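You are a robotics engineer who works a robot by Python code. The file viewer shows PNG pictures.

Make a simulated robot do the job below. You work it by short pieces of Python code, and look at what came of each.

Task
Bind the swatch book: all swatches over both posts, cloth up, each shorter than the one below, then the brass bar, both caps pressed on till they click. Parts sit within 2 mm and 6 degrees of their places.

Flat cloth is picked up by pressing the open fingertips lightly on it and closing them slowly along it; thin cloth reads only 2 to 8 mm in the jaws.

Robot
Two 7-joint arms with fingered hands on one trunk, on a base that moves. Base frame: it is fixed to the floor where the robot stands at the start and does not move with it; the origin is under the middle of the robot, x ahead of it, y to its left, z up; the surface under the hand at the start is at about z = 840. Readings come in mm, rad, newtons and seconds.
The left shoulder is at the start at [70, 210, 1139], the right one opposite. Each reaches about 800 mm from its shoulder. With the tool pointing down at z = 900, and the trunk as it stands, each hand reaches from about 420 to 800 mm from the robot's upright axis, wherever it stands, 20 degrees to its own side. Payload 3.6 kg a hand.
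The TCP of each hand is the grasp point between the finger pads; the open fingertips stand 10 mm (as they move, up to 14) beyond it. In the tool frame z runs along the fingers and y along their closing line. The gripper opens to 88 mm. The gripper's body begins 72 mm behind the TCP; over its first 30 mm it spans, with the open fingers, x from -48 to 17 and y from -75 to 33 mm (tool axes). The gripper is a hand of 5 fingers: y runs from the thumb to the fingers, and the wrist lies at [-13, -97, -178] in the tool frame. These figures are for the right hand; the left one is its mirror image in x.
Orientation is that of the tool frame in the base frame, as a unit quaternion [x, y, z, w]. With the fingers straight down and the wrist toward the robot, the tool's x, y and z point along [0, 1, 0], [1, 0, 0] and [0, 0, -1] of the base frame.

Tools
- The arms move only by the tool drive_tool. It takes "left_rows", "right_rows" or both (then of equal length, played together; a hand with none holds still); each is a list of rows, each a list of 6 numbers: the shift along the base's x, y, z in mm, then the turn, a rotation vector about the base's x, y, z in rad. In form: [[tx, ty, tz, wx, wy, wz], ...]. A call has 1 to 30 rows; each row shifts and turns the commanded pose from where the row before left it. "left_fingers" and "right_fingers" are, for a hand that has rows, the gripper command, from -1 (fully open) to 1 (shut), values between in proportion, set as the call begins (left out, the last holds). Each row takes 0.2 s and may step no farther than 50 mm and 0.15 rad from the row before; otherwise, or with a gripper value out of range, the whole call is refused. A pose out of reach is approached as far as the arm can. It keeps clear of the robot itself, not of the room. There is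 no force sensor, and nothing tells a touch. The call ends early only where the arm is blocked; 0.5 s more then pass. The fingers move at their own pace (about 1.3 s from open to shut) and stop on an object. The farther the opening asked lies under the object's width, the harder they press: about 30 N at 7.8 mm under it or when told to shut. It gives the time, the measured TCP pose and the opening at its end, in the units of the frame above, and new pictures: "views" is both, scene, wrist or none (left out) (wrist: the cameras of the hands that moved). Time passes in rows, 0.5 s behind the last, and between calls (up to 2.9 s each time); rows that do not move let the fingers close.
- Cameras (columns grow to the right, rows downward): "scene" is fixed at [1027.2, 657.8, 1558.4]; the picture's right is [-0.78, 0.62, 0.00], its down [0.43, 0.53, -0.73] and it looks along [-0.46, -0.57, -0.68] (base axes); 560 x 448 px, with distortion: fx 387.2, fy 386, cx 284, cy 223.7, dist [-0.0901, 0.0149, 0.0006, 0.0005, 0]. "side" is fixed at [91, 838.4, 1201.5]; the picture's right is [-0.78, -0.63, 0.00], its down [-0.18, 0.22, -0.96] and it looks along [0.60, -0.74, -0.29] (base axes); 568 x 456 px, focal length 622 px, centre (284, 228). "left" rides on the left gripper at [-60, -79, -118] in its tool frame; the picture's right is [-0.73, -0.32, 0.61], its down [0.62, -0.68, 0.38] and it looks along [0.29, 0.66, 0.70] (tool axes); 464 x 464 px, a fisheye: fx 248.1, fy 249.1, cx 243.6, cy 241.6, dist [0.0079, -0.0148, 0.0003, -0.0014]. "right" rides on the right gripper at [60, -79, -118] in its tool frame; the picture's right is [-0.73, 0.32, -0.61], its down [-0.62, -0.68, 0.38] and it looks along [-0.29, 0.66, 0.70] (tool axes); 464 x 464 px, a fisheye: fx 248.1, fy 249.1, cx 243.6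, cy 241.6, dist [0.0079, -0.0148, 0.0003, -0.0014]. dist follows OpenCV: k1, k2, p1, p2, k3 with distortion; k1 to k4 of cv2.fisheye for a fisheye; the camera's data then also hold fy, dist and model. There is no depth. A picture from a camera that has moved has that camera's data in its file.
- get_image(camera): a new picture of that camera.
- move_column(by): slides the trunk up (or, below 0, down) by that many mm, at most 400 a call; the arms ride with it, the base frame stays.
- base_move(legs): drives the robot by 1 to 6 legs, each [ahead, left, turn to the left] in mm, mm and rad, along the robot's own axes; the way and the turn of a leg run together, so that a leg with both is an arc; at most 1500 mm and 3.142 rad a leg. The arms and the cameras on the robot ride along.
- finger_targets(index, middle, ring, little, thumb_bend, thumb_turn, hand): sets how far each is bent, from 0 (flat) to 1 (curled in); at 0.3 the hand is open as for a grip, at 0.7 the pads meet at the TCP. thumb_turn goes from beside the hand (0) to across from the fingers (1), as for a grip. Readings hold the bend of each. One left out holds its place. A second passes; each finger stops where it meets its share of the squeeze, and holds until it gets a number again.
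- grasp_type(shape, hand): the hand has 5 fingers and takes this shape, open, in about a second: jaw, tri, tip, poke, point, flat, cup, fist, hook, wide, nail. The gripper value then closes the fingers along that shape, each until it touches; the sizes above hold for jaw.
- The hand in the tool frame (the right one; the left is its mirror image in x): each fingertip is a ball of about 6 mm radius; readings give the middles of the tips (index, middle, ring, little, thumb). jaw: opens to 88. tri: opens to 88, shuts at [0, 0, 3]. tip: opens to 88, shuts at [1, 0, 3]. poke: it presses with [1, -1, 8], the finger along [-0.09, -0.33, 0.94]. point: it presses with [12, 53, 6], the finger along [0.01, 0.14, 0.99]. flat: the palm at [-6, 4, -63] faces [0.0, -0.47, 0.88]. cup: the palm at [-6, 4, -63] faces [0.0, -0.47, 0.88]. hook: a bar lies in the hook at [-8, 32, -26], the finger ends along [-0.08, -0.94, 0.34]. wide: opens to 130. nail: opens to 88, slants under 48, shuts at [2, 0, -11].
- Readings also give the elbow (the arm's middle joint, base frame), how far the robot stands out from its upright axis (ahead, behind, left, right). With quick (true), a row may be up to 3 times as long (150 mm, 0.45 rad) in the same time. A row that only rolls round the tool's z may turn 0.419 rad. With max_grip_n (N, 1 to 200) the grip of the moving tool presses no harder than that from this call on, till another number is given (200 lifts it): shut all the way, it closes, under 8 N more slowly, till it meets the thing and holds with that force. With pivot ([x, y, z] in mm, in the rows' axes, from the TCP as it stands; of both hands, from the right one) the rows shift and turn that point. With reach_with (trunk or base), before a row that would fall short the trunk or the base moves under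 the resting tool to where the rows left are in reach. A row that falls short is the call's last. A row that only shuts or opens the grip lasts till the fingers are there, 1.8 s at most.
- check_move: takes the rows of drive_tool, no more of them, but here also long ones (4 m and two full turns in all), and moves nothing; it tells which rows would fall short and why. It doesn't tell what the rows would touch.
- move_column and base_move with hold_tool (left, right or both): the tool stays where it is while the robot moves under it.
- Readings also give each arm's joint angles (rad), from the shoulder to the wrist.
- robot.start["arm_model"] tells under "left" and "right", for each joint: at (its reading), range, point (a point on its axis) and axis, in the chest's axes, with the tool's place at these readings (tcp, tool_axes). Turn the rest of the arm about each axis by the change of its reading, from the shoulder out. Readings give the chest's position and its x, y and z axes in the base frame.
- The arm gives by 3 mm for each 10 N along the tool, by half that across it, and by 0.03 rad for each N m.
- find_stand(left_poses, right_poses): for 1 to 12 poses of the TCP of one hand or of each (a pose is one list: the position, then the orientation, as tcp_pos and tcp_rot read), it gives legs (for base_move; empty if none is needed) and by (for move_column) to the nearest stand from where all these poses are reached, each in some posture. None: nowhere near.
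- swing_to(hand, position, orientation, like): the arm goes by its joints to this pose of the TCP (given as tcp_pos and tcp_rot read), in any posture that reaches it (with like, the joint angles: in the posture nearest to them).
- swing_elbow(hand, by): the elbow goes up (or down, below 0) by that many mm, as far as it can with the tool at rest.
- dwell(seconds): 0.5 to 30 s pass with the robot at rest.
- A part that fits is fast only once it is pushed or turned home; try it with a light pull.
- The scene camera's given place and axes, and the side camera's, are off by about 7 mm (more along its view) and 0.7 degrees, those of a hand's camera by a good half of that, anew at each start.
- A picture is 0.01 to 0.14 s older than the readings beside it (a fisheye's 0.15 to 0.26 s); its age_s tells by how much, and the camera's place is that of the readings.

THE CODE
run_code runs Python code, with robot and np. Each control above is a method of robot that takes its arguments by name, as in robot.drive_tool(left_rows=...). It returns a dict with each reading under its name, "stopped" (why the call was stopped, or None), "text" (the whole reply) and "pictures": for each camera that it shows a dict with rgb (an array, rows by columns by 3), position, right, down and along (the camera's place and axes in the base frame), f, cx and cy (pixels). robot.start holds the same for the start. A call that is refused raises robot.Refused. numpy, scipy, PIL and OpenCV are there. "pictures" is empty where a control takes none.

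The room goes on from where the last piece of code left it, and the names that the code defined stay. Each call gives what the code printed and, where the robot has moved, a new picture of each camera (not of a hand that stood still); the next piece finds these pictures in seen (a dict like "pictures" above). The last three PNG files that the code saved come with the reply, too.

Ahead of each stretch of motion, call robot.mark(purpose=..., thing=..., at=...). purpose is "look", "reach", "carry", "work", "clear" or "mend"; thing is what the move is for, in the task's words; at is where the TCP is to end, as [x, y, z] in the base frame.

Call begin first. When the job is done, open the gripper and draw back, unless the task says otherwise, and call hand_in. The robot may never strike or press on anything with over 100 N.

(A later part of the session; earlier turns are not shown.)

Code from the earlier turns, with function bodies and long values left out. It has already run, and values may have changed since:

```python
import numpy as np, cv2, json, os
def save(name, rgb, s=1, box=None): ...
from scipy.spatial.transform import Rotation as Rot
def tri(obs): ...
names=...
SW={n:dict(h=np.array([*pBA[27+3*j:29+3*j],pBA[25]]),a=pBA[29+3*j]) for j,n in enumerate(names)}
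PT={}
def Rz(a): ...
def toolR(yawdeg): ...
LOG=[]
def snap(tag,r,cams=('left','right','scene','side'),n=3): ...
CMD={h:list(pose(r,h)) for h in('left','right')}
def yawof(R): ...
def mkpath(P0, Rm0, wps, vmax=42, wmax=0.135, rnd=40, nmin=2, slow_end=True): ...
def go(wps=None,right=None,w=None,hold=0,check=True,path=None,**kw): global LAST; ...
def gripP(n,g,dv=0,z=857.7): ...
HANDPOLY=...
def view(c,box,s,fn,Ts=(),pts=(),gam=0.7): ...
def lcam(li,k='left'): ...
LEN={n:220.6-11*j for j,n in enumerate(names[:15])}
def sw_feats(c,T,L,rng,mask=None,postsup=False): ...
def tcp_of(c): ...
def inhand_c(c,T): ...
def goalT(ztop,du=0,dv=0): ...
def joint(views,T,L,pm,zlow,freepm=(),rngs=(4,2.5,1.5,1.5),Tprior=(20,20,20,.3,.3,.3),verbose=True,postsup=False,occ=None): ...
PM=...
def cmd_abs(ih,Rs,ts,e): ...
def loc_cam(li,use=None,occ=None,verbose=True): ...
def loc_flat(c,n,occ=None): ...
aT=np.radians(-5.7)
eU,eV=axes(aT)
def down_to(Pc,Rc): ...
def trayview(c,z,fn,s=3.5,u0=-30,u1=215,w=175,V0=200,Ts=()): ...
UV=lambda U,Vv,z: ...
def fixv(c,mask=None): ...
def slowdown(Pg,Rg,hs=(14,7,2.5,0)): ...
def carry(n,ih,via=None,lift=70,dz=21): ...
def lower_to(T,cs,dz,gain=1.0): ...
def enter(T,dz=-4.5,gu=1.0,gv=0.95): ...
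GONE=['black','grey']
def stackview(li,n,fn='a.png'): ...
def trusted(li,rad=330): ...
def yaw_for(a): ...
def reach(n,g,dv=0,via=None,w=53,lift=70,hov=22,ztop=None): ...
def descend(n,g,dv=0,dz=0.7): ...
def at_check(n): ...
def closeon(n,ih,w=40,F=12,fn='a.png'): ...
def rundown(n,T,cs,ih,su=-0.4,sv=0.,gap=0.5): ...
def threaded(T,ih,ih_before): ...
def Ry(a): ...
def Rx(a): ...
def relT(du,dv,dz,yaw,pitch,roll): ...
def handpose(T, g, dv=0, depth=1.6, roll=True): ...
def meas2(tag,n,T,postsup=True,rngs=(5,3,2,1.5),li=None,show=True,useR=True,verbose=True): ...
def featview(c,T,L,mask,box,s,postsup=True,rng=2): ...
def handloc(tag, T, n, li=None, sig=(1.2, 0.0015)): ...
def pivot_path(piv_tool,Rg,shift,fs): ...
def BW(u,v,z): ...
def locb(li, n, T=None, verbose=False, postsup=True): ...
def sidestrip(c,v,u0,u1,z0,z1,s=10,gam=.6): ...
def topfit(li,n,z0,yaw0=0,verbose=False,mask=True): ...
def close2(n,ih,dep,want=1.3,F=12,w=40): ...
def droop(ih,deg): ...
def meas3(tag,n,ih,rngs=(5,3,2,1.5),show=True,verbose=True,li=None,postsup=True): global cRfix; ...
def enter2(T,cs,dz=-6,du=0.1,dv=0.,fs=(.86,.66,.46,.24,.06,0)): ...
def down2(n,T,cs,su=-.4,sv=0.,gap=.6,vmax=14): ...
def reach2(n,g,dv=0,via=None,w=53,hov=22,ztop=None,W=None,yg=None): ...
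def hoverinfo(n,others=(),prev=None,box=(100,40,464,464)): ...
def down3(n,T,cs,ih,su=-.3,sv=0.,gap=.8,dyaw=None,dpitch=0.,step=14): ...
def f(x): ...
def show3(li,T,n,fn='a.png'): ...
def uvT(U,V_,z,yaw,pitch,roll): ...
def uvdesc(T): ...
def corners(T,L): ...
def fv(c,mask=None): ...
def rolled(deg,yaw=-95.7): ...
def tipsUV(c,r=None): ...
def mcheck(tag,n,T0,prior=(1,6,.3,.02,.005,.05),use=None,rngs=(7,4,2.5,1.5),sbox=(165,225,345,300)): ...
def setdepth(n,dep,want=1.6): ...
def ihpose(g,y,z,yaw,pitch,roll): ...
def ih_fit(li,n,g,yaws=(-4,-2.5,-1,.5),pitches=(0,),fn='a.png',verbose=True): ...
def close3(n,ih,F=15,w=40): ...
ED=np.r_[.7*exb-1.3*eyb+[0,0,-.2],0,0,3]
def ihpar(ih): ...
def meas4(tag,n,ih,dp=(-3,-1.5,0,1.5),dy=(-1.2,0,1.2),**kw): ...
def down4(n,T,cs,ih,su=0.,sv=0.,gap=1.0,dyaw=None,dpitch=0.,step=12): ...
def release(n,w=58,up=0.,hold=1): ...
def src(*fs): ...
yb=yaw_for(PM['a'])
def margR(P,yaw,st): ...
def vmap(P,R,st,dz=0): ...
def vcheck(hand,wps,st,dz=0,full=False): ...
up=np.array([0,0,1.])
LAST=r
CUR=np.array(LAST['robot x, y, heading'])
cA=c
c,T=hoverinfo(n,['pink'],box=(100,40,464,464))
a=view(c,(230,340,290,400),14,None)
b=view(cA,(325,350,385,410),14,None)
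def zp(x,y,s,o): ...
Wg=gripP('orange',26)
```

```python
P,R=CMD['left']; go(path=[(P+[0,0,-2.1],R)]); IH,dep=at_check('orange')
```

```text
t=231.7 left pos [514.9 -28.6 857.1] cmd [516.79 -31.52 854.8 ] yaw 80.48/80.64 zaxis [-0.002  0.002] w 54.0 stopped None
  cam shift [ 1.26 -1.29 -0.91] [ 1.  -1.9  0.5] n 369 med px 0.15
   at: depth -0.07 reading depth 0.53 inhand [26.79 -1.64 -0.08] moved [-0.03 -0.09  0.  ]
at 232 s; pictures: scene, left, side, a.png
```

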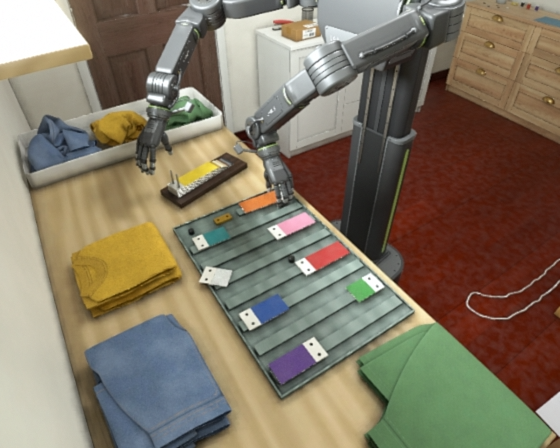

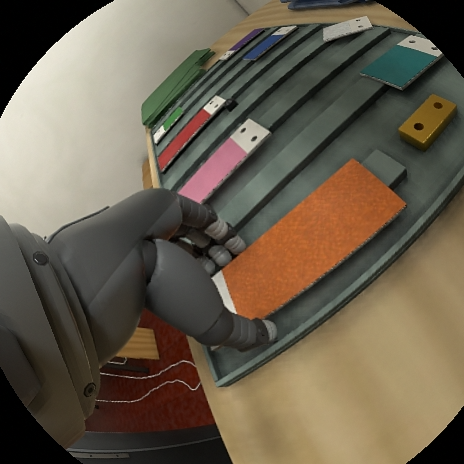

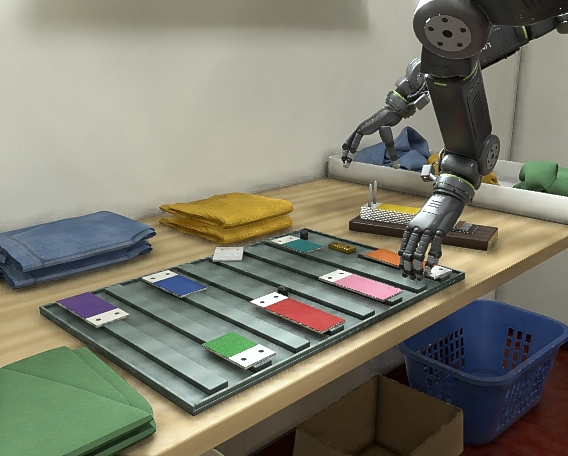

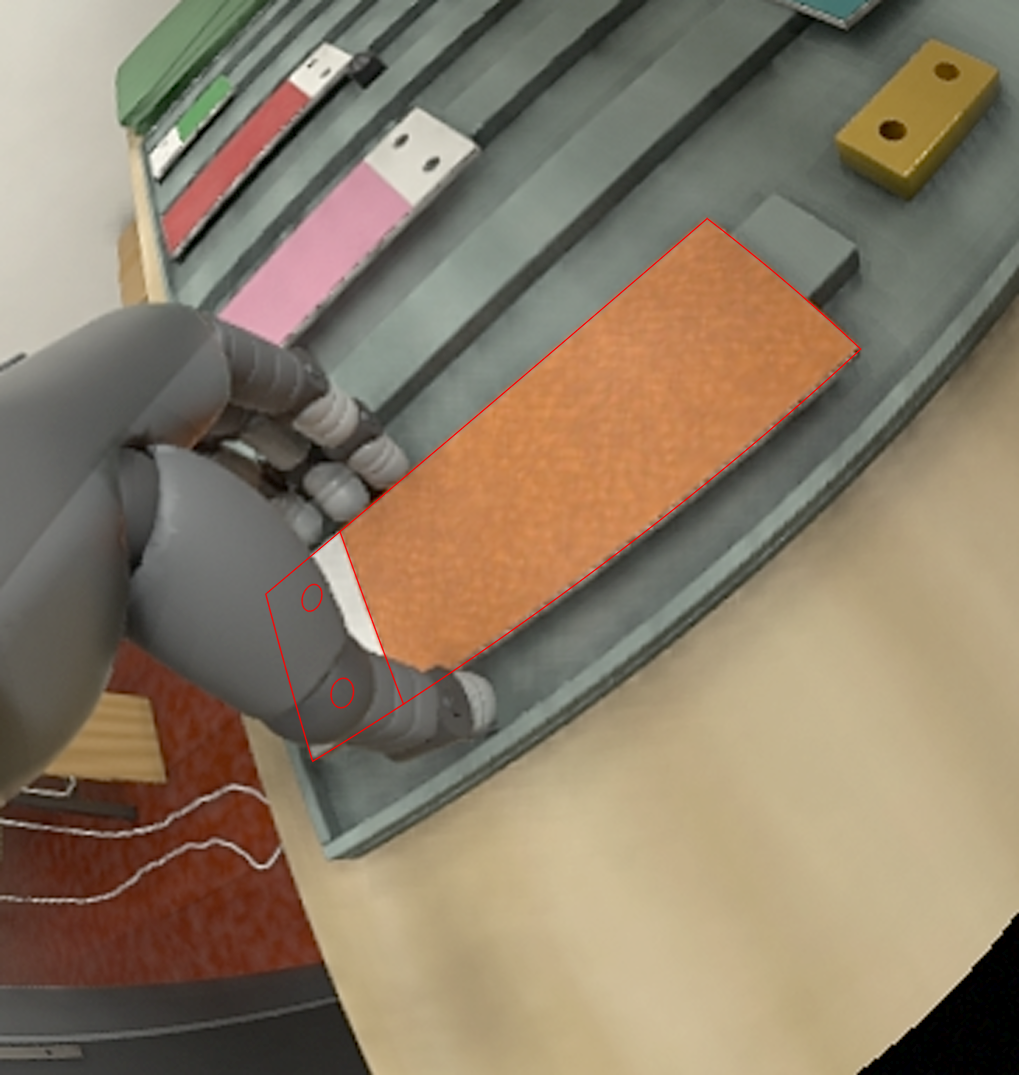

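```python
IH=close3('orange',IH)
```

```text
t=233.4 left pos [515.1 -28.6 857.1] cmd [516.79 -31.52 854.8 ] yaw 80.48/80.64 zaxis [-0.002  0.002] w 41.0 stopped None
[[-5.1, 27.2, 4.5], [9.0, 25.5, 3.9], [23.2, 26.2, 0.5], [36.2, 27.2, -10.6], [0.0, -29.4, 2.4]]
score 40 inhand [25.43 -3.82 -4.26] yaw,pitch,roll [-4.72 -1.65  3.03] at grip y,z [-1.73 -3.53] w 41.0
at 233 s; pictures: scene, left, side, a.png
```

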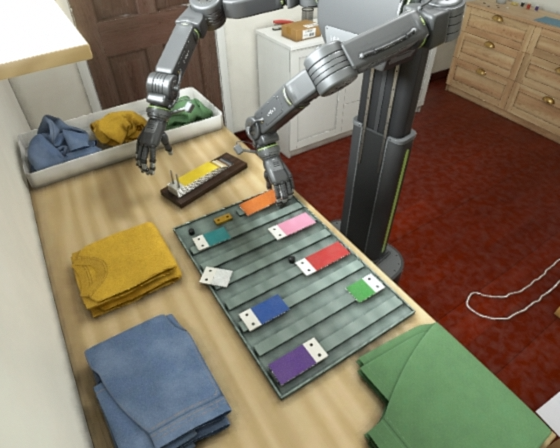

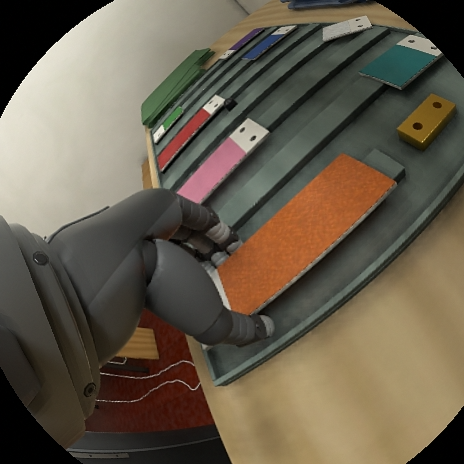

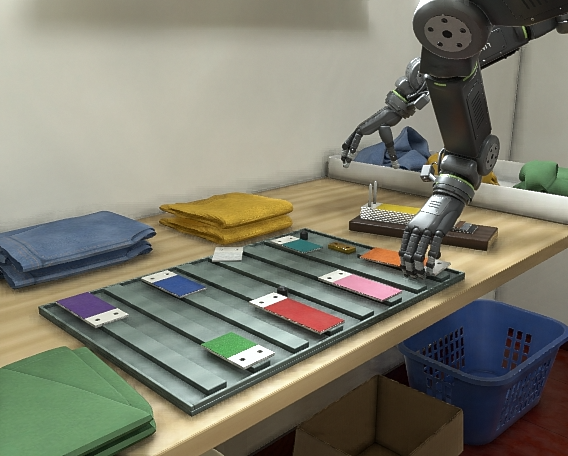

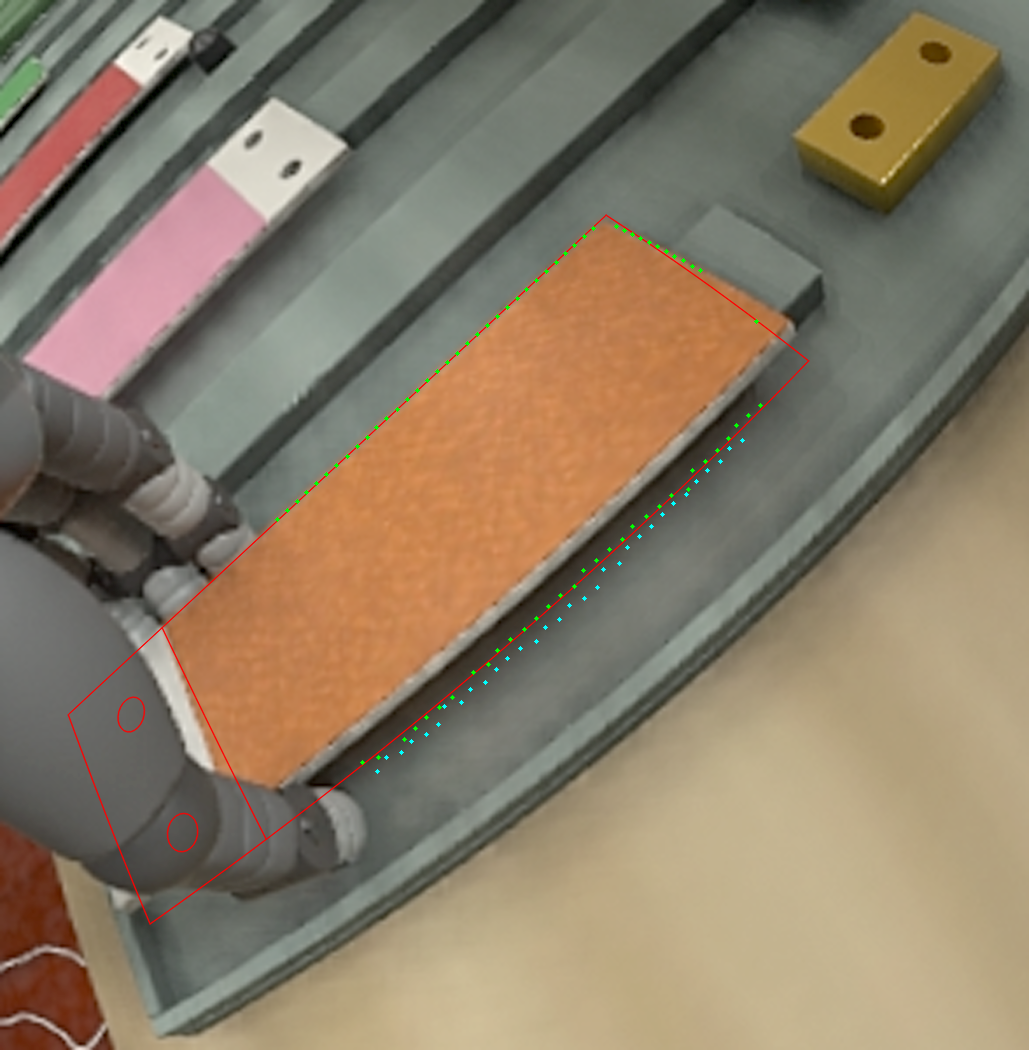

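```python
def ih_fit2(li,n,g,rolls=(-20,-14,-8,0,8,14,20),yaws=(-4,-1.5,1),zs=(0,-4),fn='a.png'):
    c=lcam(li); P,R=tcp_of(c); res_=[]
    for ro in rolls:
      for z in zs:
        for yw in yaws:
            ih=ihpose(g,-.3,z,yw,0,ro); T,_,_=joint([fv(c,HANDPOLY)],(R@ih[0],P+R@ih[1]),LEN[n],PM,0,rngs=(6,3,2,1.5),Tprior=(1.5,2,3,.1,.1,.1),postsup=True,verbose=False)
            F=sw_feats(c,T,LEN[n],2,HANDPOLY,True); res=((c.proj(F['P']@T[0].T+T[1])-F['m'])*F['n']).sum(1); k=np.isin(F['tag'],(1,3,4,6)); res_.append((np.exp(-(res[k]/.45)**2).sum(),T))
    res_.sort(key=lambda x:-x[0]); T=res_[0][1]; ih=inhand_c(c,T)
    print('score %.0f'%res_[0][0],'inhand',ih[1].round(2),'ypr',ihpar(ih).round(2),'at grip y,z',(ih[1]-ih[1][0]*ih[0][:,0])[1:].round(2),uvdesc(T))
    if fn: save(fn,featview(c,T,LEN[n],HANDPOLY,(170,90,464,390),3.5))
    return ih,T
li=len(LOG)-1
ih,T=ih_fit2(li,'orange',26.8); print(corners(T,LEN['orange']))
a=view(lcam(li-1,'side'),(350,235,480,300),10,None); b=view(lcam(li,'side'),(350,235,480,300),10,None,[(T,LEN['orange'])]); save('b.png',np.concatenate([a,b],0))
# tray shift from side camera
for m in ('purple','blue','green','red','pink','teal'):
    T1,e1=loc_flat(lcam(li-1,'side'),m); T2,e2=loc_flat(lcam(li,'side'),m); print(m,(e2-e1).round(3))
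```

```text
score 92 inhand [24.1  -0.89 -6.28] ypr [-5.57 -2.75 -7.62] at grip y,z [ 1.45 -5.13] [ 490.96   22.38  863.73 -178.2     2.82    7.55]
[[477.6, -2.2, 867.6], [475.7, 46.1, 861.2], [620.9, 2.3, 860.6], [619.1, 50.6, 854.2]]
purple [0. 0. 0.]
blue [0. 0. 0.]
green [0.612 1.414 0.005]
red [0.07  1.544 0.004]
pink [ 0.044  1.171 -0.005]
teal [-0.205  0.709 -0.017]
at 233 s; pictures: a.png, b.png
```

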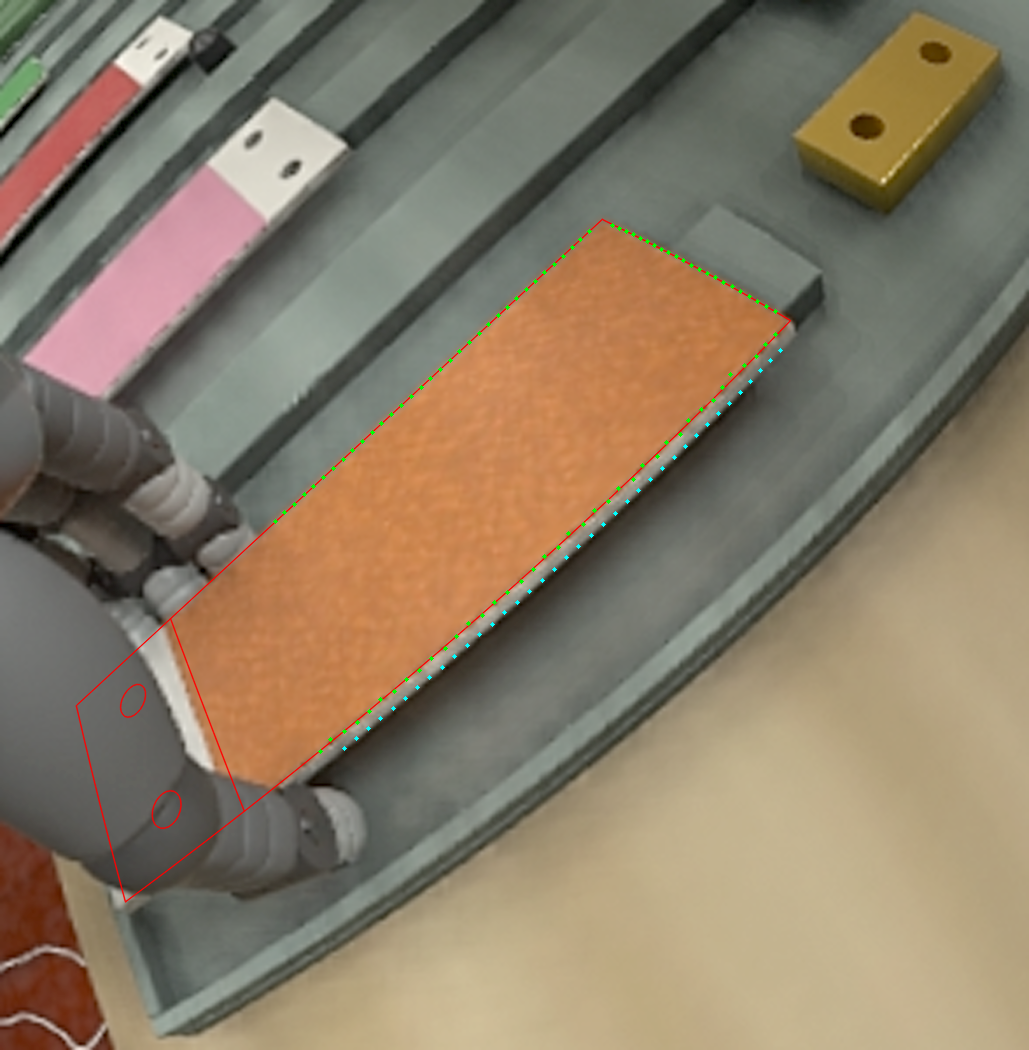

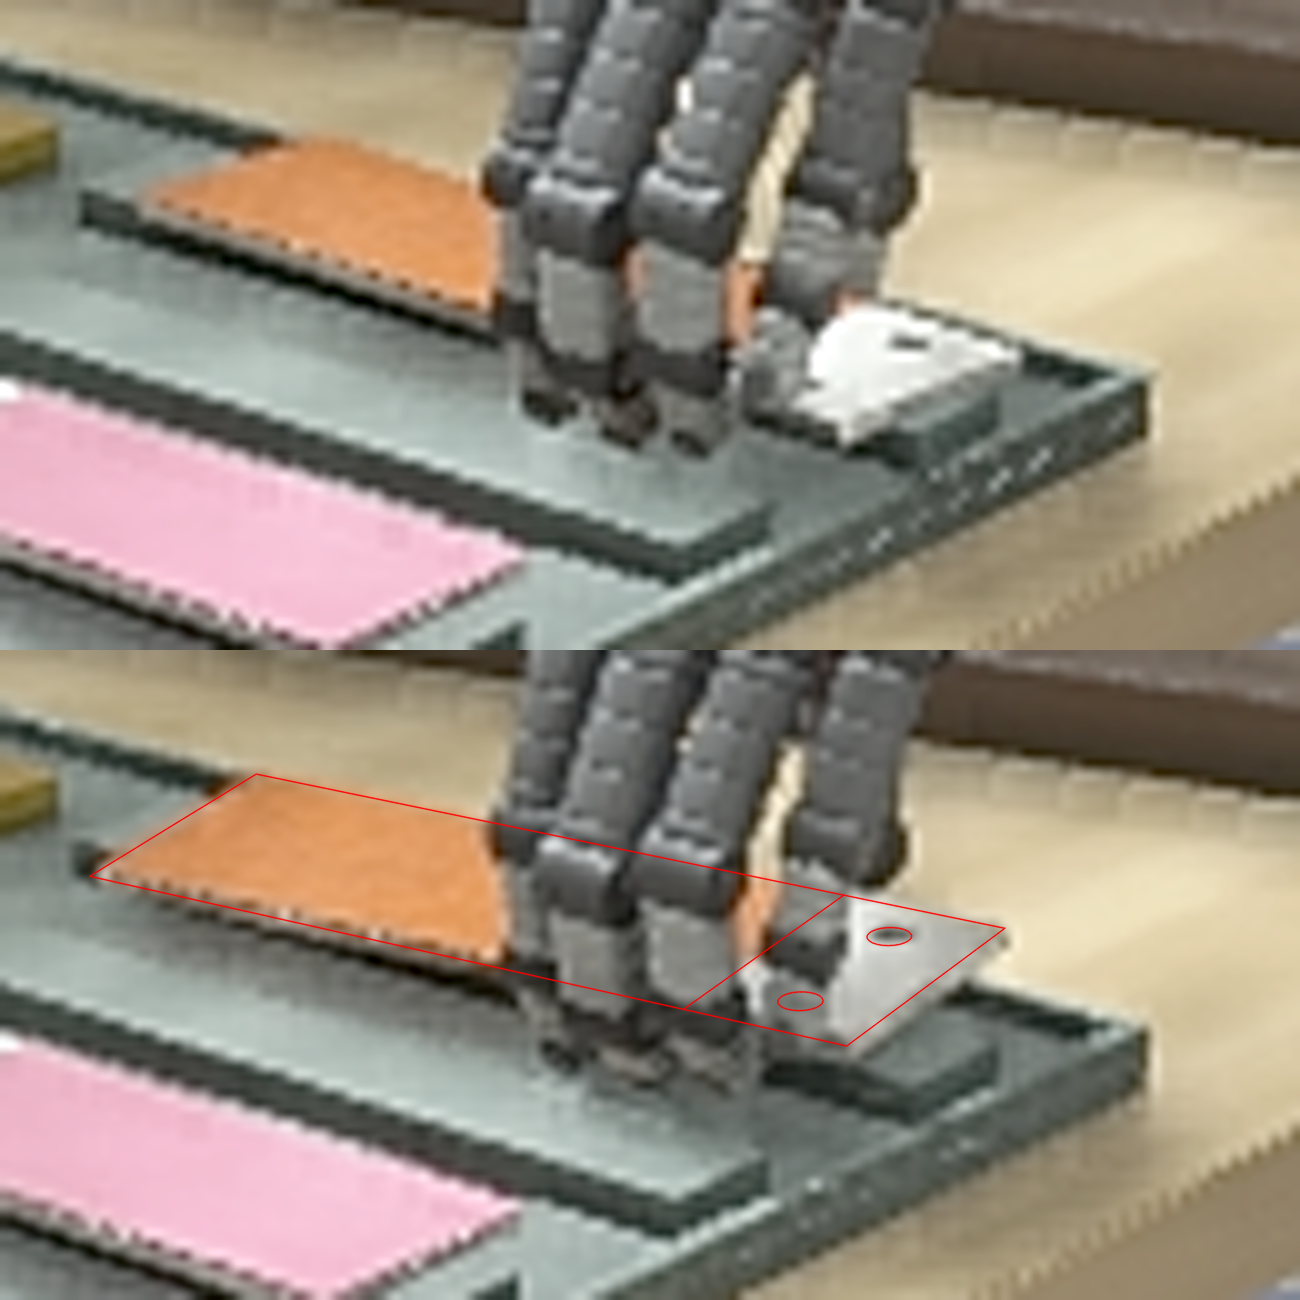

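```python
for m in names[:15]+['bar']:
    if m not in GONE and m!='orange': SW[m]['h']=SW[m]['h']+np.array([.15,1.3,0])
for k in ('cap1','cap2'): PT[k]=np.array(PT[k])+np.array([.15,1.3,0])[:len(PT[k])]
P,R=CMD['left']; Pq=P+[0,0,2.3]+1.0*eV
robot.mark(purpose='mend',thing='orange swatch',at=[float(v) for v in Pq])
go(path=[(Pq,R)],w=56,hold=1)
snap('reopen',LAST,('left','side')); li=len(LOG)-1
c=loc_cam(li,use=['pink','red','teal'])
best=None
for yw in (-182,-180,-178,-176):
    T0=(Rz(aT+np.radians(yw)),UV(490.5,22.5,856.6)); T,_,_=joint([fv(c,HANDPOLY)],T0,LEN['orange'],PM,0,rngs=(7,4,2.5,1.5),Tprior=(3,3,2,.05,.05,.05),verbose=False)
    F=sw_feats(c,T,LEN['orange'],2,HANDPOLY,True); res=((c.proj(F['P']@T[0].T+T[1])-F['m'])*F['n']).sum(1); k=np.isin(F['tag'],(1,3,4,6)); sc=np.exp(-(res[k]/.45)**2).sum()
    if best is None or sc>best[0]: best=(sc,T)
T=best[1]; ih=inhand_c(c,T); print(best[0],uvdesc(T),'inhand',ih[1].round(2),ihpar(ih).round(2),'hand',tcp_of(c)[0],tipsUV(c))
view(c,(150,100,464,414),3.2,'a.png',[(T,LEN['orange'])]); view(lcam(li,'side'),(350,235,480,300),10,'b.png',[(T,LEN['orange'])])
```

```text
t=234.5 left pos [514.3 -30.2 859.3] cmd [516.89 -30.52 857.1 ] yaw 80.48/80.64 zaxis [-0.002  0.002] w 56.2 stopped None
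  cam shift [ 0.59 -0.32 -0.46] [ 0.2 -1.7  1.2] n 297 med px 0.21
81.49653748991717 [ 491.05   22.51  856.26 -179.38   -0.48    1.54] inhand [25.05 -0.41  2.25] [-4.35  0.47 -1.6 ] hand [515.638 -30.072 858.512] [[522.2, 54.5, 854.5], [509.0, 55.2, 856.1], [495.6, 56.3, 858.4], [482.7, 59.6, 868.6], [513.9, -12.7, 855.4]]
at 234 s; pictures: scene, left, side, a.png, b.png
```

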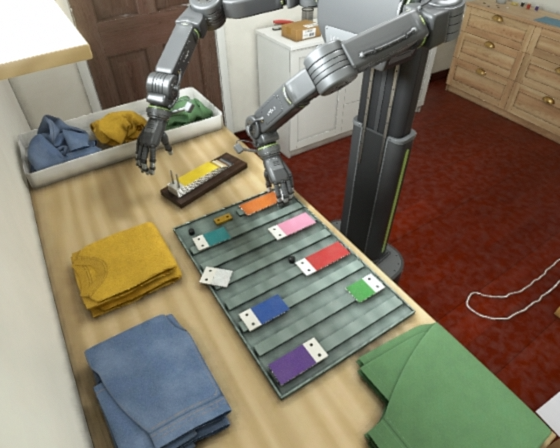

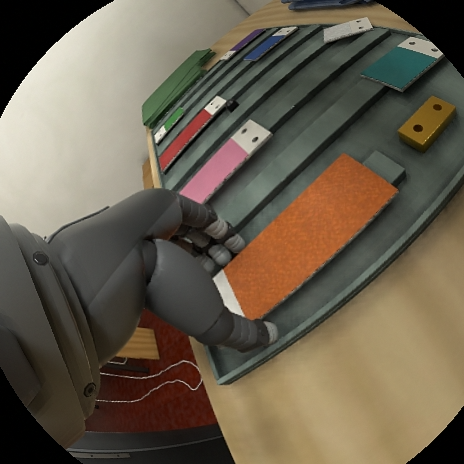

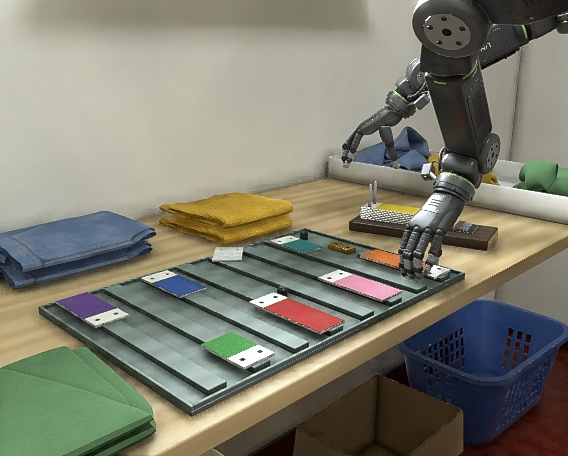

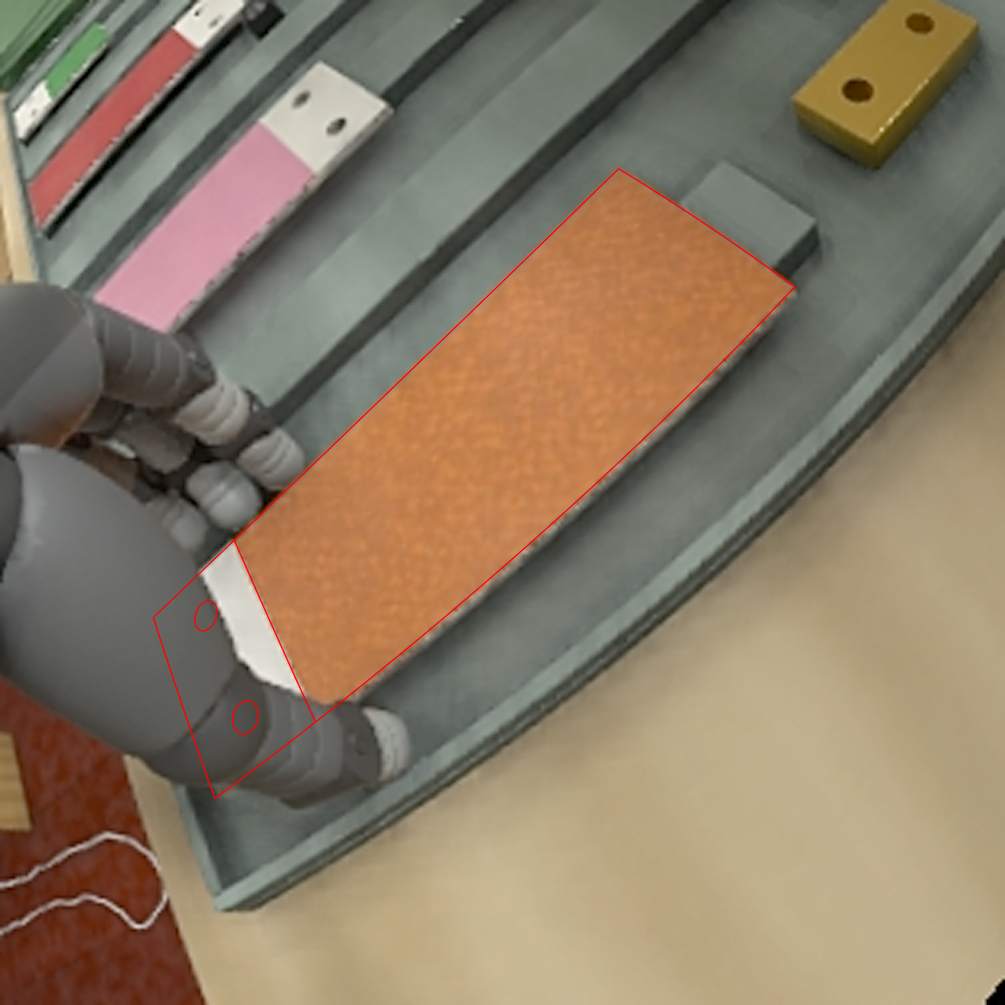

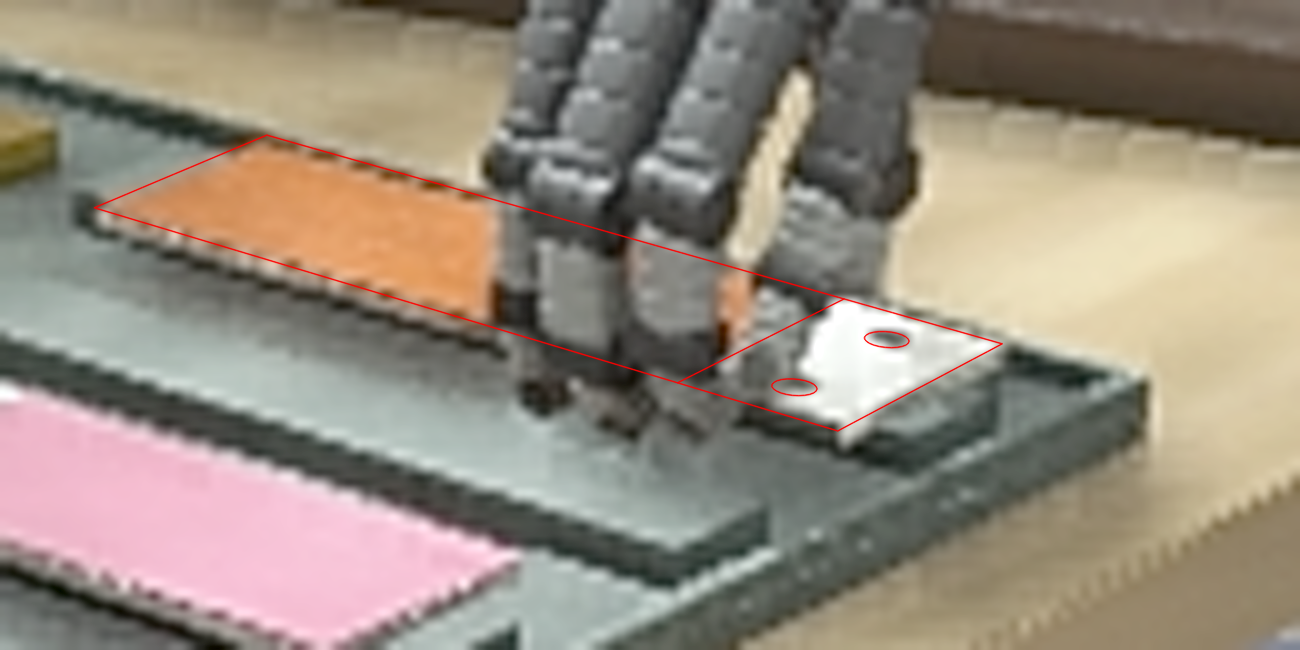

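```python
IH=close3('orange',ih)
```

```text
t=235.8 left pos [514.2 -30.3 859.3] cmd [516.89 -30.52 857.1 ] yaw 80.48/80.64 zaxis [-0.002  0.002] w 42.2 stopped None
[[-5.0, 29.2, 3.8], [10.2, 28.3, 4.5], [23.4, 25.8, 0.2], [35.0, 24.7, -9.6], [-0.4, -27.3, 2.3]]
score 83 inhand [24.41 -1.19  1.69] yaw,pitch,roll [-6.29  0.42 -1.7 ] at grip y,z [1.49 1.51] w 42.2
at 236 s; pictures: scene, left, side, a.png
```

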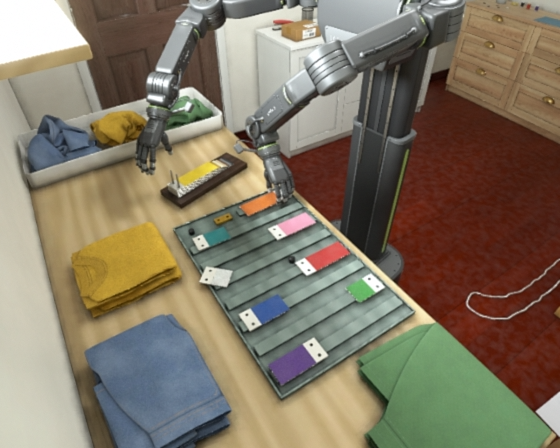

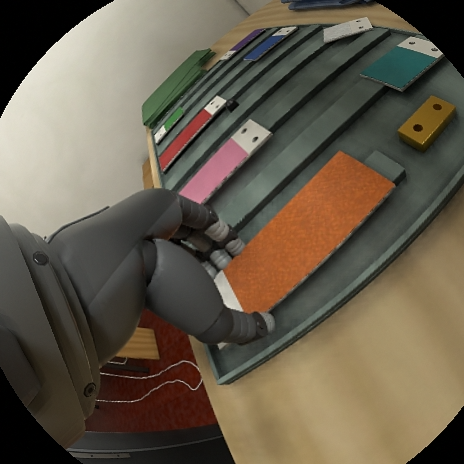

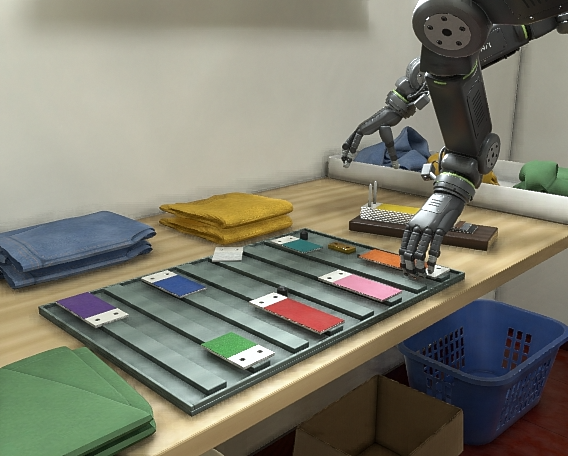

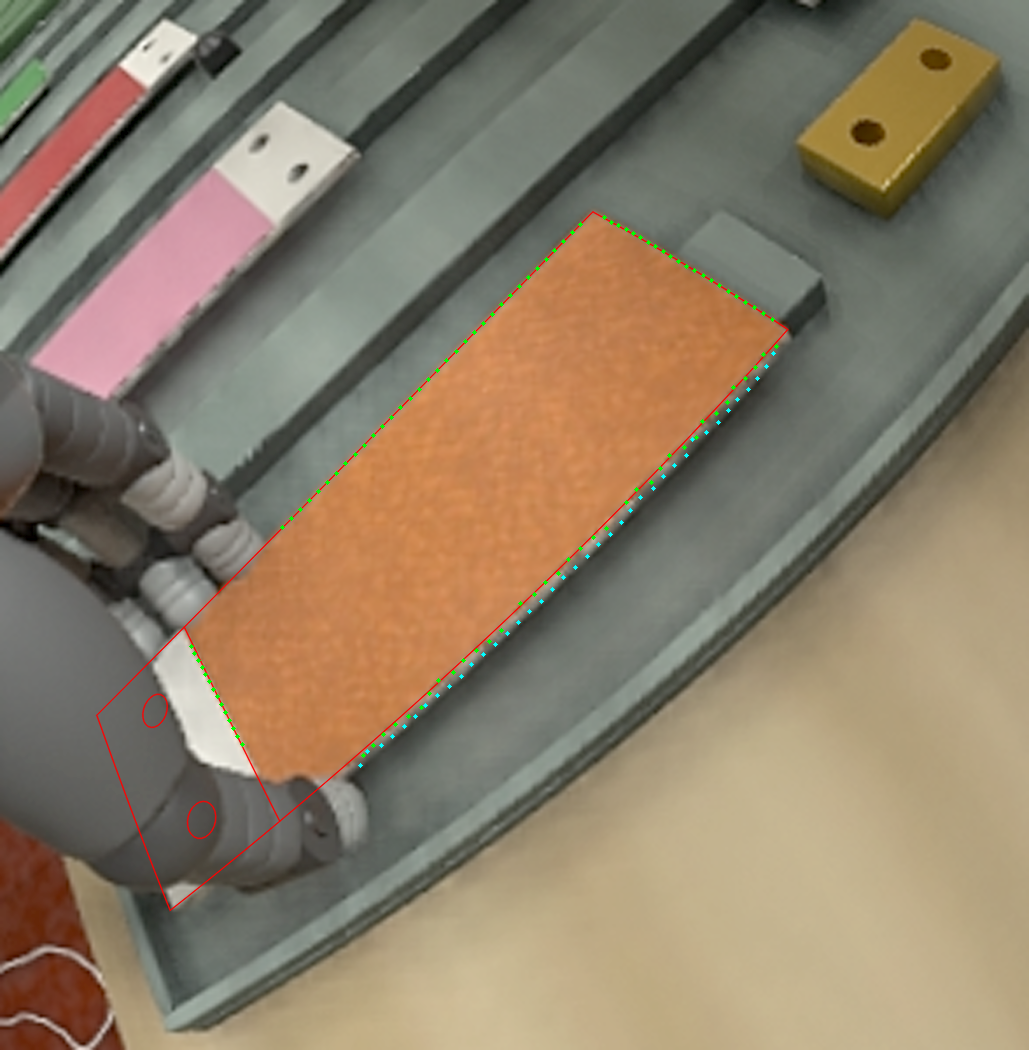

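```python
stB=(186,-25,-15)
B0=[([540,-100,975],-25),([600,-200,975],-45),(BW(-26,0,980),yb+5),(BW(-26,0,890),yb+5),(BW(-26,0,980),yb)]
def vc(wps,st=stB,pre=B0):
    P,R=CMD['left']; y=yawof(R); rows=[[25,-60,118,0,0,np.radians(-105)]]; P=P+[25,-60,118]; y-=105
    for W,yaw in pre[1:]+wps:
        p,_=vmap(np.array(W,float),np.eye(3),st); yv=yaw+np.degrees(CUR[2])-st[2]
        rows.append([*(p-P),0,0,np.radians(yv-y)]); P=p; y=yv
    return robot.check_move(left_rows=[[float(v) for v in r] for r in rows])['text'][:150].replace('\n',' | ')
for m,g,via in (('red',26,[]),('pink',26,[]),('purple',26,[([660,150,985],10)]),('blue',26,[]),('teal',26,[]),('green',26,[([690,230,960],30)]),('white',38,[])):
    W=gripP(m,g); yy=yaw_for(SW[m]['a']); print(m,W.round(),round(yy),vc(via+[(W+70*up,yy),(W,yy)]))
print('bar',vc([([680,-47,930],-5.7),([680,-47,855],-5.7)]))
print('cap1',vc([([773,-56,930],-60),([773,-56,855],-60)]))
print('cap2',vc([([645,194,930],-60),([645,194,855],-60)]))
```

```text
red [592. 228. 858.] -96 every row is in reach | left fingertips at the last pose, as now bent (base frame): [[385.0, 272.0, 856.0], [400.0, 277.0, 855.0], [412.0, 282.0, 859.0]
pink [574.  92. 858.] -96 every row is in reach | left fingertips at the last pose, as now bent (base frame): [[413.0, 138.0, 856.0], [427.0, 142.0, 855.0], [439.0, 147.0, 859.0]
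purple [772. 401. 858.] 85 every row is in reach | left fingertips at the last pose, as now bent (base frame): [[493.0, 554.0, 856.0], [479.0, 549.0, 855.0], [466.0, 544.0, 859.0]
blue [781. 266. 858.] -96 left hand would fall short: row 7 (row 7: joint 6 at its end (1 is at the shoulder); short by 8.0 mm and 0.0 rad; the last pose is in reach with the t
teal [749.   2. 858.] -98 every row is in reach | left fingertips at the last pose, as now bent (base frame): [[607.0, 111.0, 856.0], [622.0, 115.0, 855.0], [634.0, 120.0, 859.0]
green [554. 358. 858.] 84 left hand would fall short: row 7 (row 7: joint 3, 6 at its end (1 is at the shoulder); short by 62.0 mm and 0.332 rad; another posture of the arm rea
white [792. 134. 858.] -143 left hand would fall short: row 6, 7 (row 6: joint 5, 6 at its end (1 is at the shoulder); short by 33.0 mm and 0.105 rad; no clear posture reaches th
bar every row is in reach | left fingertips at the last pose, as now bent (base frame): [[587.0, 73.0, 853.0], [582.0, 87.0, 852.0], [577.0, 100.0, 856.0], 
cap1 every row is in reach | left fingertips at the last pose, as now bent (base frame): [[667.0, 71.0, 853.0], [676.0, 83.0, 852.0], [683.0, 94.0, 856.0], [
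cap2 every row is in reach | left fingertips at the last pose, as now bent (base frame): [[463.0, 264.0, 853.0], [472.0, 276.0, 852.0], [479.0, 287.0, 856.0]
at 236 s; pictures: scene, side
```

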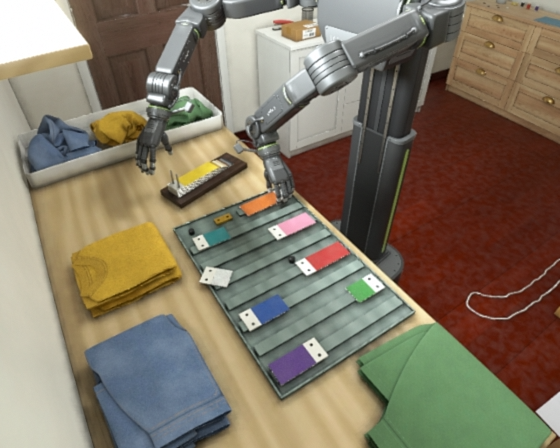

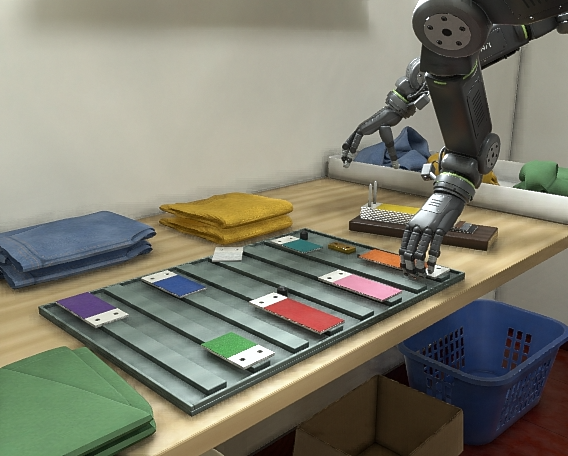

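```python
def vc(wps,st=stB,pre=B0,dz=0,n=110):
    P,R=CMD['left']; y=yawof(R); rows=[[25,-60,118,0,0,np.radians(-105)]]; P=P+[25,-60,118]; y-=105
    for W,yaw in pre[1:]+wps:
        p,_=vmap(np.array(W,float),np.eye(3),st,dz); yv=yaw+np.degrees(CUR[2])-st[2]
        rows.append([*(p-P),0,0,np.radians(yv-y)]); P=p; y=yv
    t=robot.check_move(left_rows=[[float(v) for v in r] for r in rows])['text']
    return 'ok' if t.startswith('every') else t[27:n].replace('\n',' | ').replace('(1 is at the shoulder)','')
Wp=lambda m,g=26:gripP(m,g); Yp=lambda m:yaw_for(SW[m]['a'])
for st,dz in [((186,-57,-15),0),((186,-25,-15),30),((186,-25,-8),0),((200,-25,-15),0),((200,0,-15),0),((200,-25,-8),0),((186,-25,-8),30),((186,-25,0),0),((220,-25,-10),20)]:
    print(st,dz)
    for m,g,via in (('purple',26,[([660,150,985],10)]),('blue',26,[]),('green',26,[([690,230,960],30)]),('white',38,[])):
        print('   ',m,vc(via+[(Wp(m,g)+70*up,Yp(m)),(Wp(m,g),Yp(m))],st,dz=dz,n=135))
q=lambda W,y:[float(v) for v in np.r_[W,Rot.from_matrix(toolR(y)).as_quat()]]
print(robot.find_stand(left_poses=[q(Wp('white',38),Yp('white')),q(Wp('white',38)+50*up,Yp('white'))])['text'][:400])
```

```text
(186, -57, -15) 0
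    purple ok
    blue  row 7 (row 7: joint 5, 6 at its end ; short by 35.0 mm and 0.0 rad; the last pose is 
    green ok
    white  row 6, 7 (row 6: joint 5, 6 at its end ; short by 38.0 mm and 0.122 rad; no clear pos
(186, -25, -15) 30
    purple ok
    blue  row 7 (row 7: joint 6 at its end ; short by 40.0 mm and 0.0 rad; the last pose is in 
    green ok
    white  row 6, 7 (row 6: joint 5, 6 at its end ; short by 44.0 mm and 0.14 rad; no clear post
(186, -25, -8) 0
    purple ok
    blue  row 7 (row 7: joint 6 at its end ; short by 38.0 mm and 0.0 rad; the last pose is in 
    green  row 7 (row 7: joint 3, 6 at its end ; short by 19.0 mm and 0.087 rad; another posture
    white  row 6, 7 (row 6: joint 5, 6 at its end ; short by 70.0 mm and 0.209 rad; no clear pos
(200, -25, -15) 0
    purple ok
    blue ok
    green  row 7 (row 7: joint 3, 6 at its end ; short by 80.0 mm and 0.419 rad; another posture
    white  row 6, 7 (row 6: joint 5, 6 at its end ; short by 12.0 mm and 0.035 rad; no clear pos
(200, 0, -15) 0
    purple ok
    blue ok
    green  row 7 (row 7: joint 3, 6 at its end ; short by 98.0 mm and 0.506 rad; another posture
    white  row 6, 7 (row 6: joint 5, 6 at its end ; short by 9.0 mm and 0.035 rad; no clear post
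(200, -25, -8) 0
    purple ok
    blue  row 7 (row 7: the arm is stretched; short by 11.0 mm and 0.0 rad; the last pose is in reach with the trunk 
    green  row 7 (row 7: joint 3, 6 at its end ; short by 46.0 mm and 0.227 rad; another posture
    white  row 6, 7 (row 6: joint 5, 6 at its end ; short by 50.0 mm and 0.14 rad; no clear post
(186, -25, -8) 30
    purple ok
    blue  row 7 (row 7: joint 6 at its end ; short by 70.0 mm and 0.0 rad; the last pose is in 
    green ok
    white  row 6, 7 (row 6: joint 6 at its end ; short by 89.0 mm and 0.262 rad; no clear postur
(186, -25, 0) 0
    purple ok
    blue  row 6, 7 (row 6: joint 6 at its end ; short by 19.0 mm and 0.017 rad; the last pose i
    green ok
    white  row 6, 7 (row 6: joint 6 at its end ; short by 132.0 mm and 0.401 rad; no clear postu
(220, -25, -10) 20
    purple ok
    blue ok
    green  row 7 (row 7: joint 3, 6 at its end ; short by 9.0 mm and 0.052 rad; another posture 
    white  row 6, 7 (row 6: joint 5, 6 at its end ; short by 13.0 mm and 0.035 rad; the last pos
legs: [[300.0, 0.0, 0.0]]
by: -100.0
at 236 s; pictures: scene, side
```

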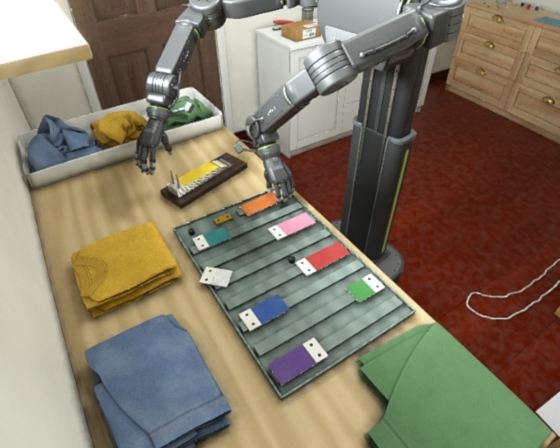

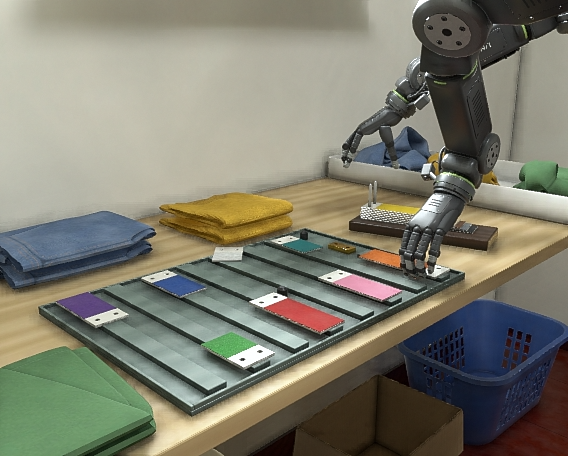

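```python
for st,dz in [((205,-25,-15),0),((205,-40,-15),0),((205,-40,-18),0),((210,-45,-15),10),((220,-50,-15),10),((220,-60,-15),0)]:
    print(st,dz)
    for m,g,via,dy in (('purple',26,[([660,150,985],10)],0),('blue',26,[],0),('green',26,[([690,230,960],30)],0),('green',26,[([720,300,930],60)],0),('green',26,[([700,350,930],84),([580,360,900],84)],-4),('white',38,[],0),('white',38,[],8)):
        print('   ',m,dy,vc(via+[(Wp(m,g)+(40 if m in('green','white') else 70)*up,Yp(m)+dy),(Wp(m,g),Yp(m)+dy)],st,dz=dz,n=125))
```

```text
(205, -25, -15) 0
    purple 0 ok
    blue 0 ok
    green 0 ok
    green 0 ok
    green -4 ok
    white 0  row 6, 7 (row 6: joint 5, 6 at its end ; short by 12.0 mm and 0.035 rad; no
    white 8  row 7 (row 7: joint 5, 6 at its end ; short by 32.0 mm and 0.0 rad; the las
(205, -40, -15) 0
    purple 0 ok
    blue 0 ok
    green 0 ok
    green 0 ok
    green -4 ok
    white 0  row 6, 7 (row 6: joint 5, 6 at its end ; short by 18.0 mm and 0.052 rad; no
    white 8  row 7 (row 7: joint 5, 6 at its end ; short by 42.0 mm and 0.0 rad; the las
(205, -40, -18) 0
    purple 0 ok
    blue 0 ok
    green 0 ok
    green 0 ok
    green -4 ok
    white 0  row 6, 7 (row 6: joint 5, 6 at its end ; short by 5.0 mm and 0.017 rad; the
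    white 8  row 7 (row 7: joint 5, 6 at its end ; short by 20.0 mm and 0.0 rad; the las
(210, -45, -15) 10
    purple 0 ok
    blue 0 ok
    green 0 ok
    green 0 ok
    green -4 ok
    white 0  row 6, 7 (row 6: joint 5, 6 at its end ; short by 13.0 mm and 0.035 rad; th
    white 8  row 7 (row 7: joint 5, 6 at its end ; short by 41.0 mm and 0.0 rad; the las
(220, -50, -15) 10
    purple 0 ok
    blue 0 ok
    green 0 ok
    green 0 ok
    green -4 ok
    white 0  row 7 (row 7: joint 5, 6 at its end ; short by 42.0 mm and 0.0 rad; the las
    white 8  row 7 (row 7: joint 5, 6 at its end ; short by 17.0 mm and 0.0 rad; the las
(220, -60, -15) 0
    purple 0 ok
    blue 0 ok
    green 0 ok
    green 0 ok
    green -4 ok
    white 0  row 7 (row 7: joint 5, 6 at its end ; short by 40.0 mm and 0.0 rad; the las
    white 8  row 7 (row 7: joint 5, 6 at its end ; short by 10.0 mm and 0.0 rad; the las
at 236 s; pictures: scene, side
```

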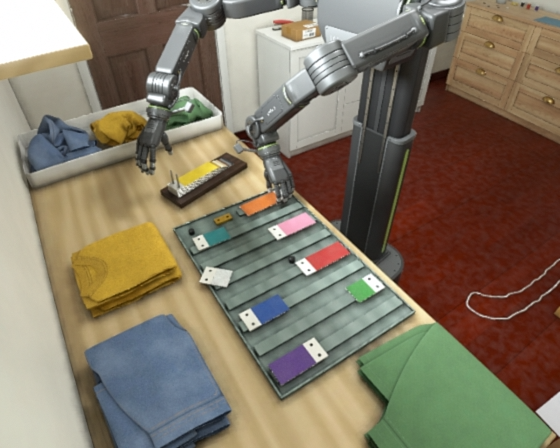

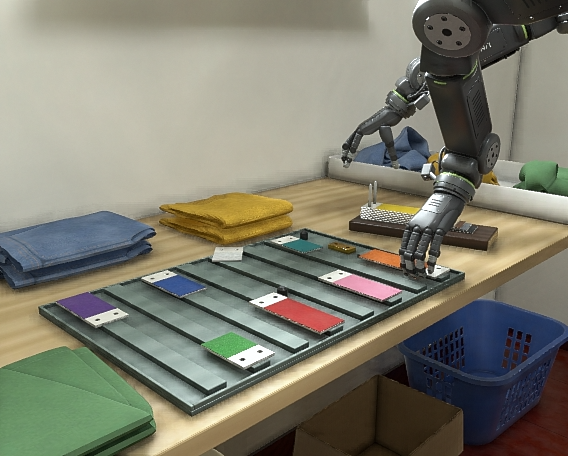

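```python
stB=(215,-18,-16.5)
n='orange'; y,p,r_=ihpar(IH); IHd=ihpose(IH[1][0]+.3,0.8,1.2,y+.8,p-1,-r_+.3)
Pg,Rg=cmd_abs(IHd,*goalT(PM['zt']+10.5),ED)
robot.mark(purpose='carry',thing='orange swatch onto the posts',at=[float(Pg[0]),float(Pg[1]),892.])
P,R=CMD['left']
path=mkpath(P,R,[(P+[0,0,60],R),([560,-90,985],-35)],vmax=44,wmax=0.135,rnd=35); print(len(path))
go(path=path)
snap('lift_orange',LAST,('left','side')); IH2=ih_fit(len(LOG)-1,n,IH[1][0],yaws=(y-1,y,y+1),pitches=(-3,-1.5,0))
```

```text
18
t=240.0 left pos [557.2 -89.  986.3] cmd [560. -90. 985.] yaw -35.08/-35.00 zaxis [ 0.003 -0.001] w 42.2 stopped None
score 88 inhand [24.54 -1.85  2.29] yaw,pitch,roll [-5.62  2.59 -2.3 ] at grip y,z [0.56 1.18] w 42.2
at 240 s; pictures: scene, left, side, a.png
```

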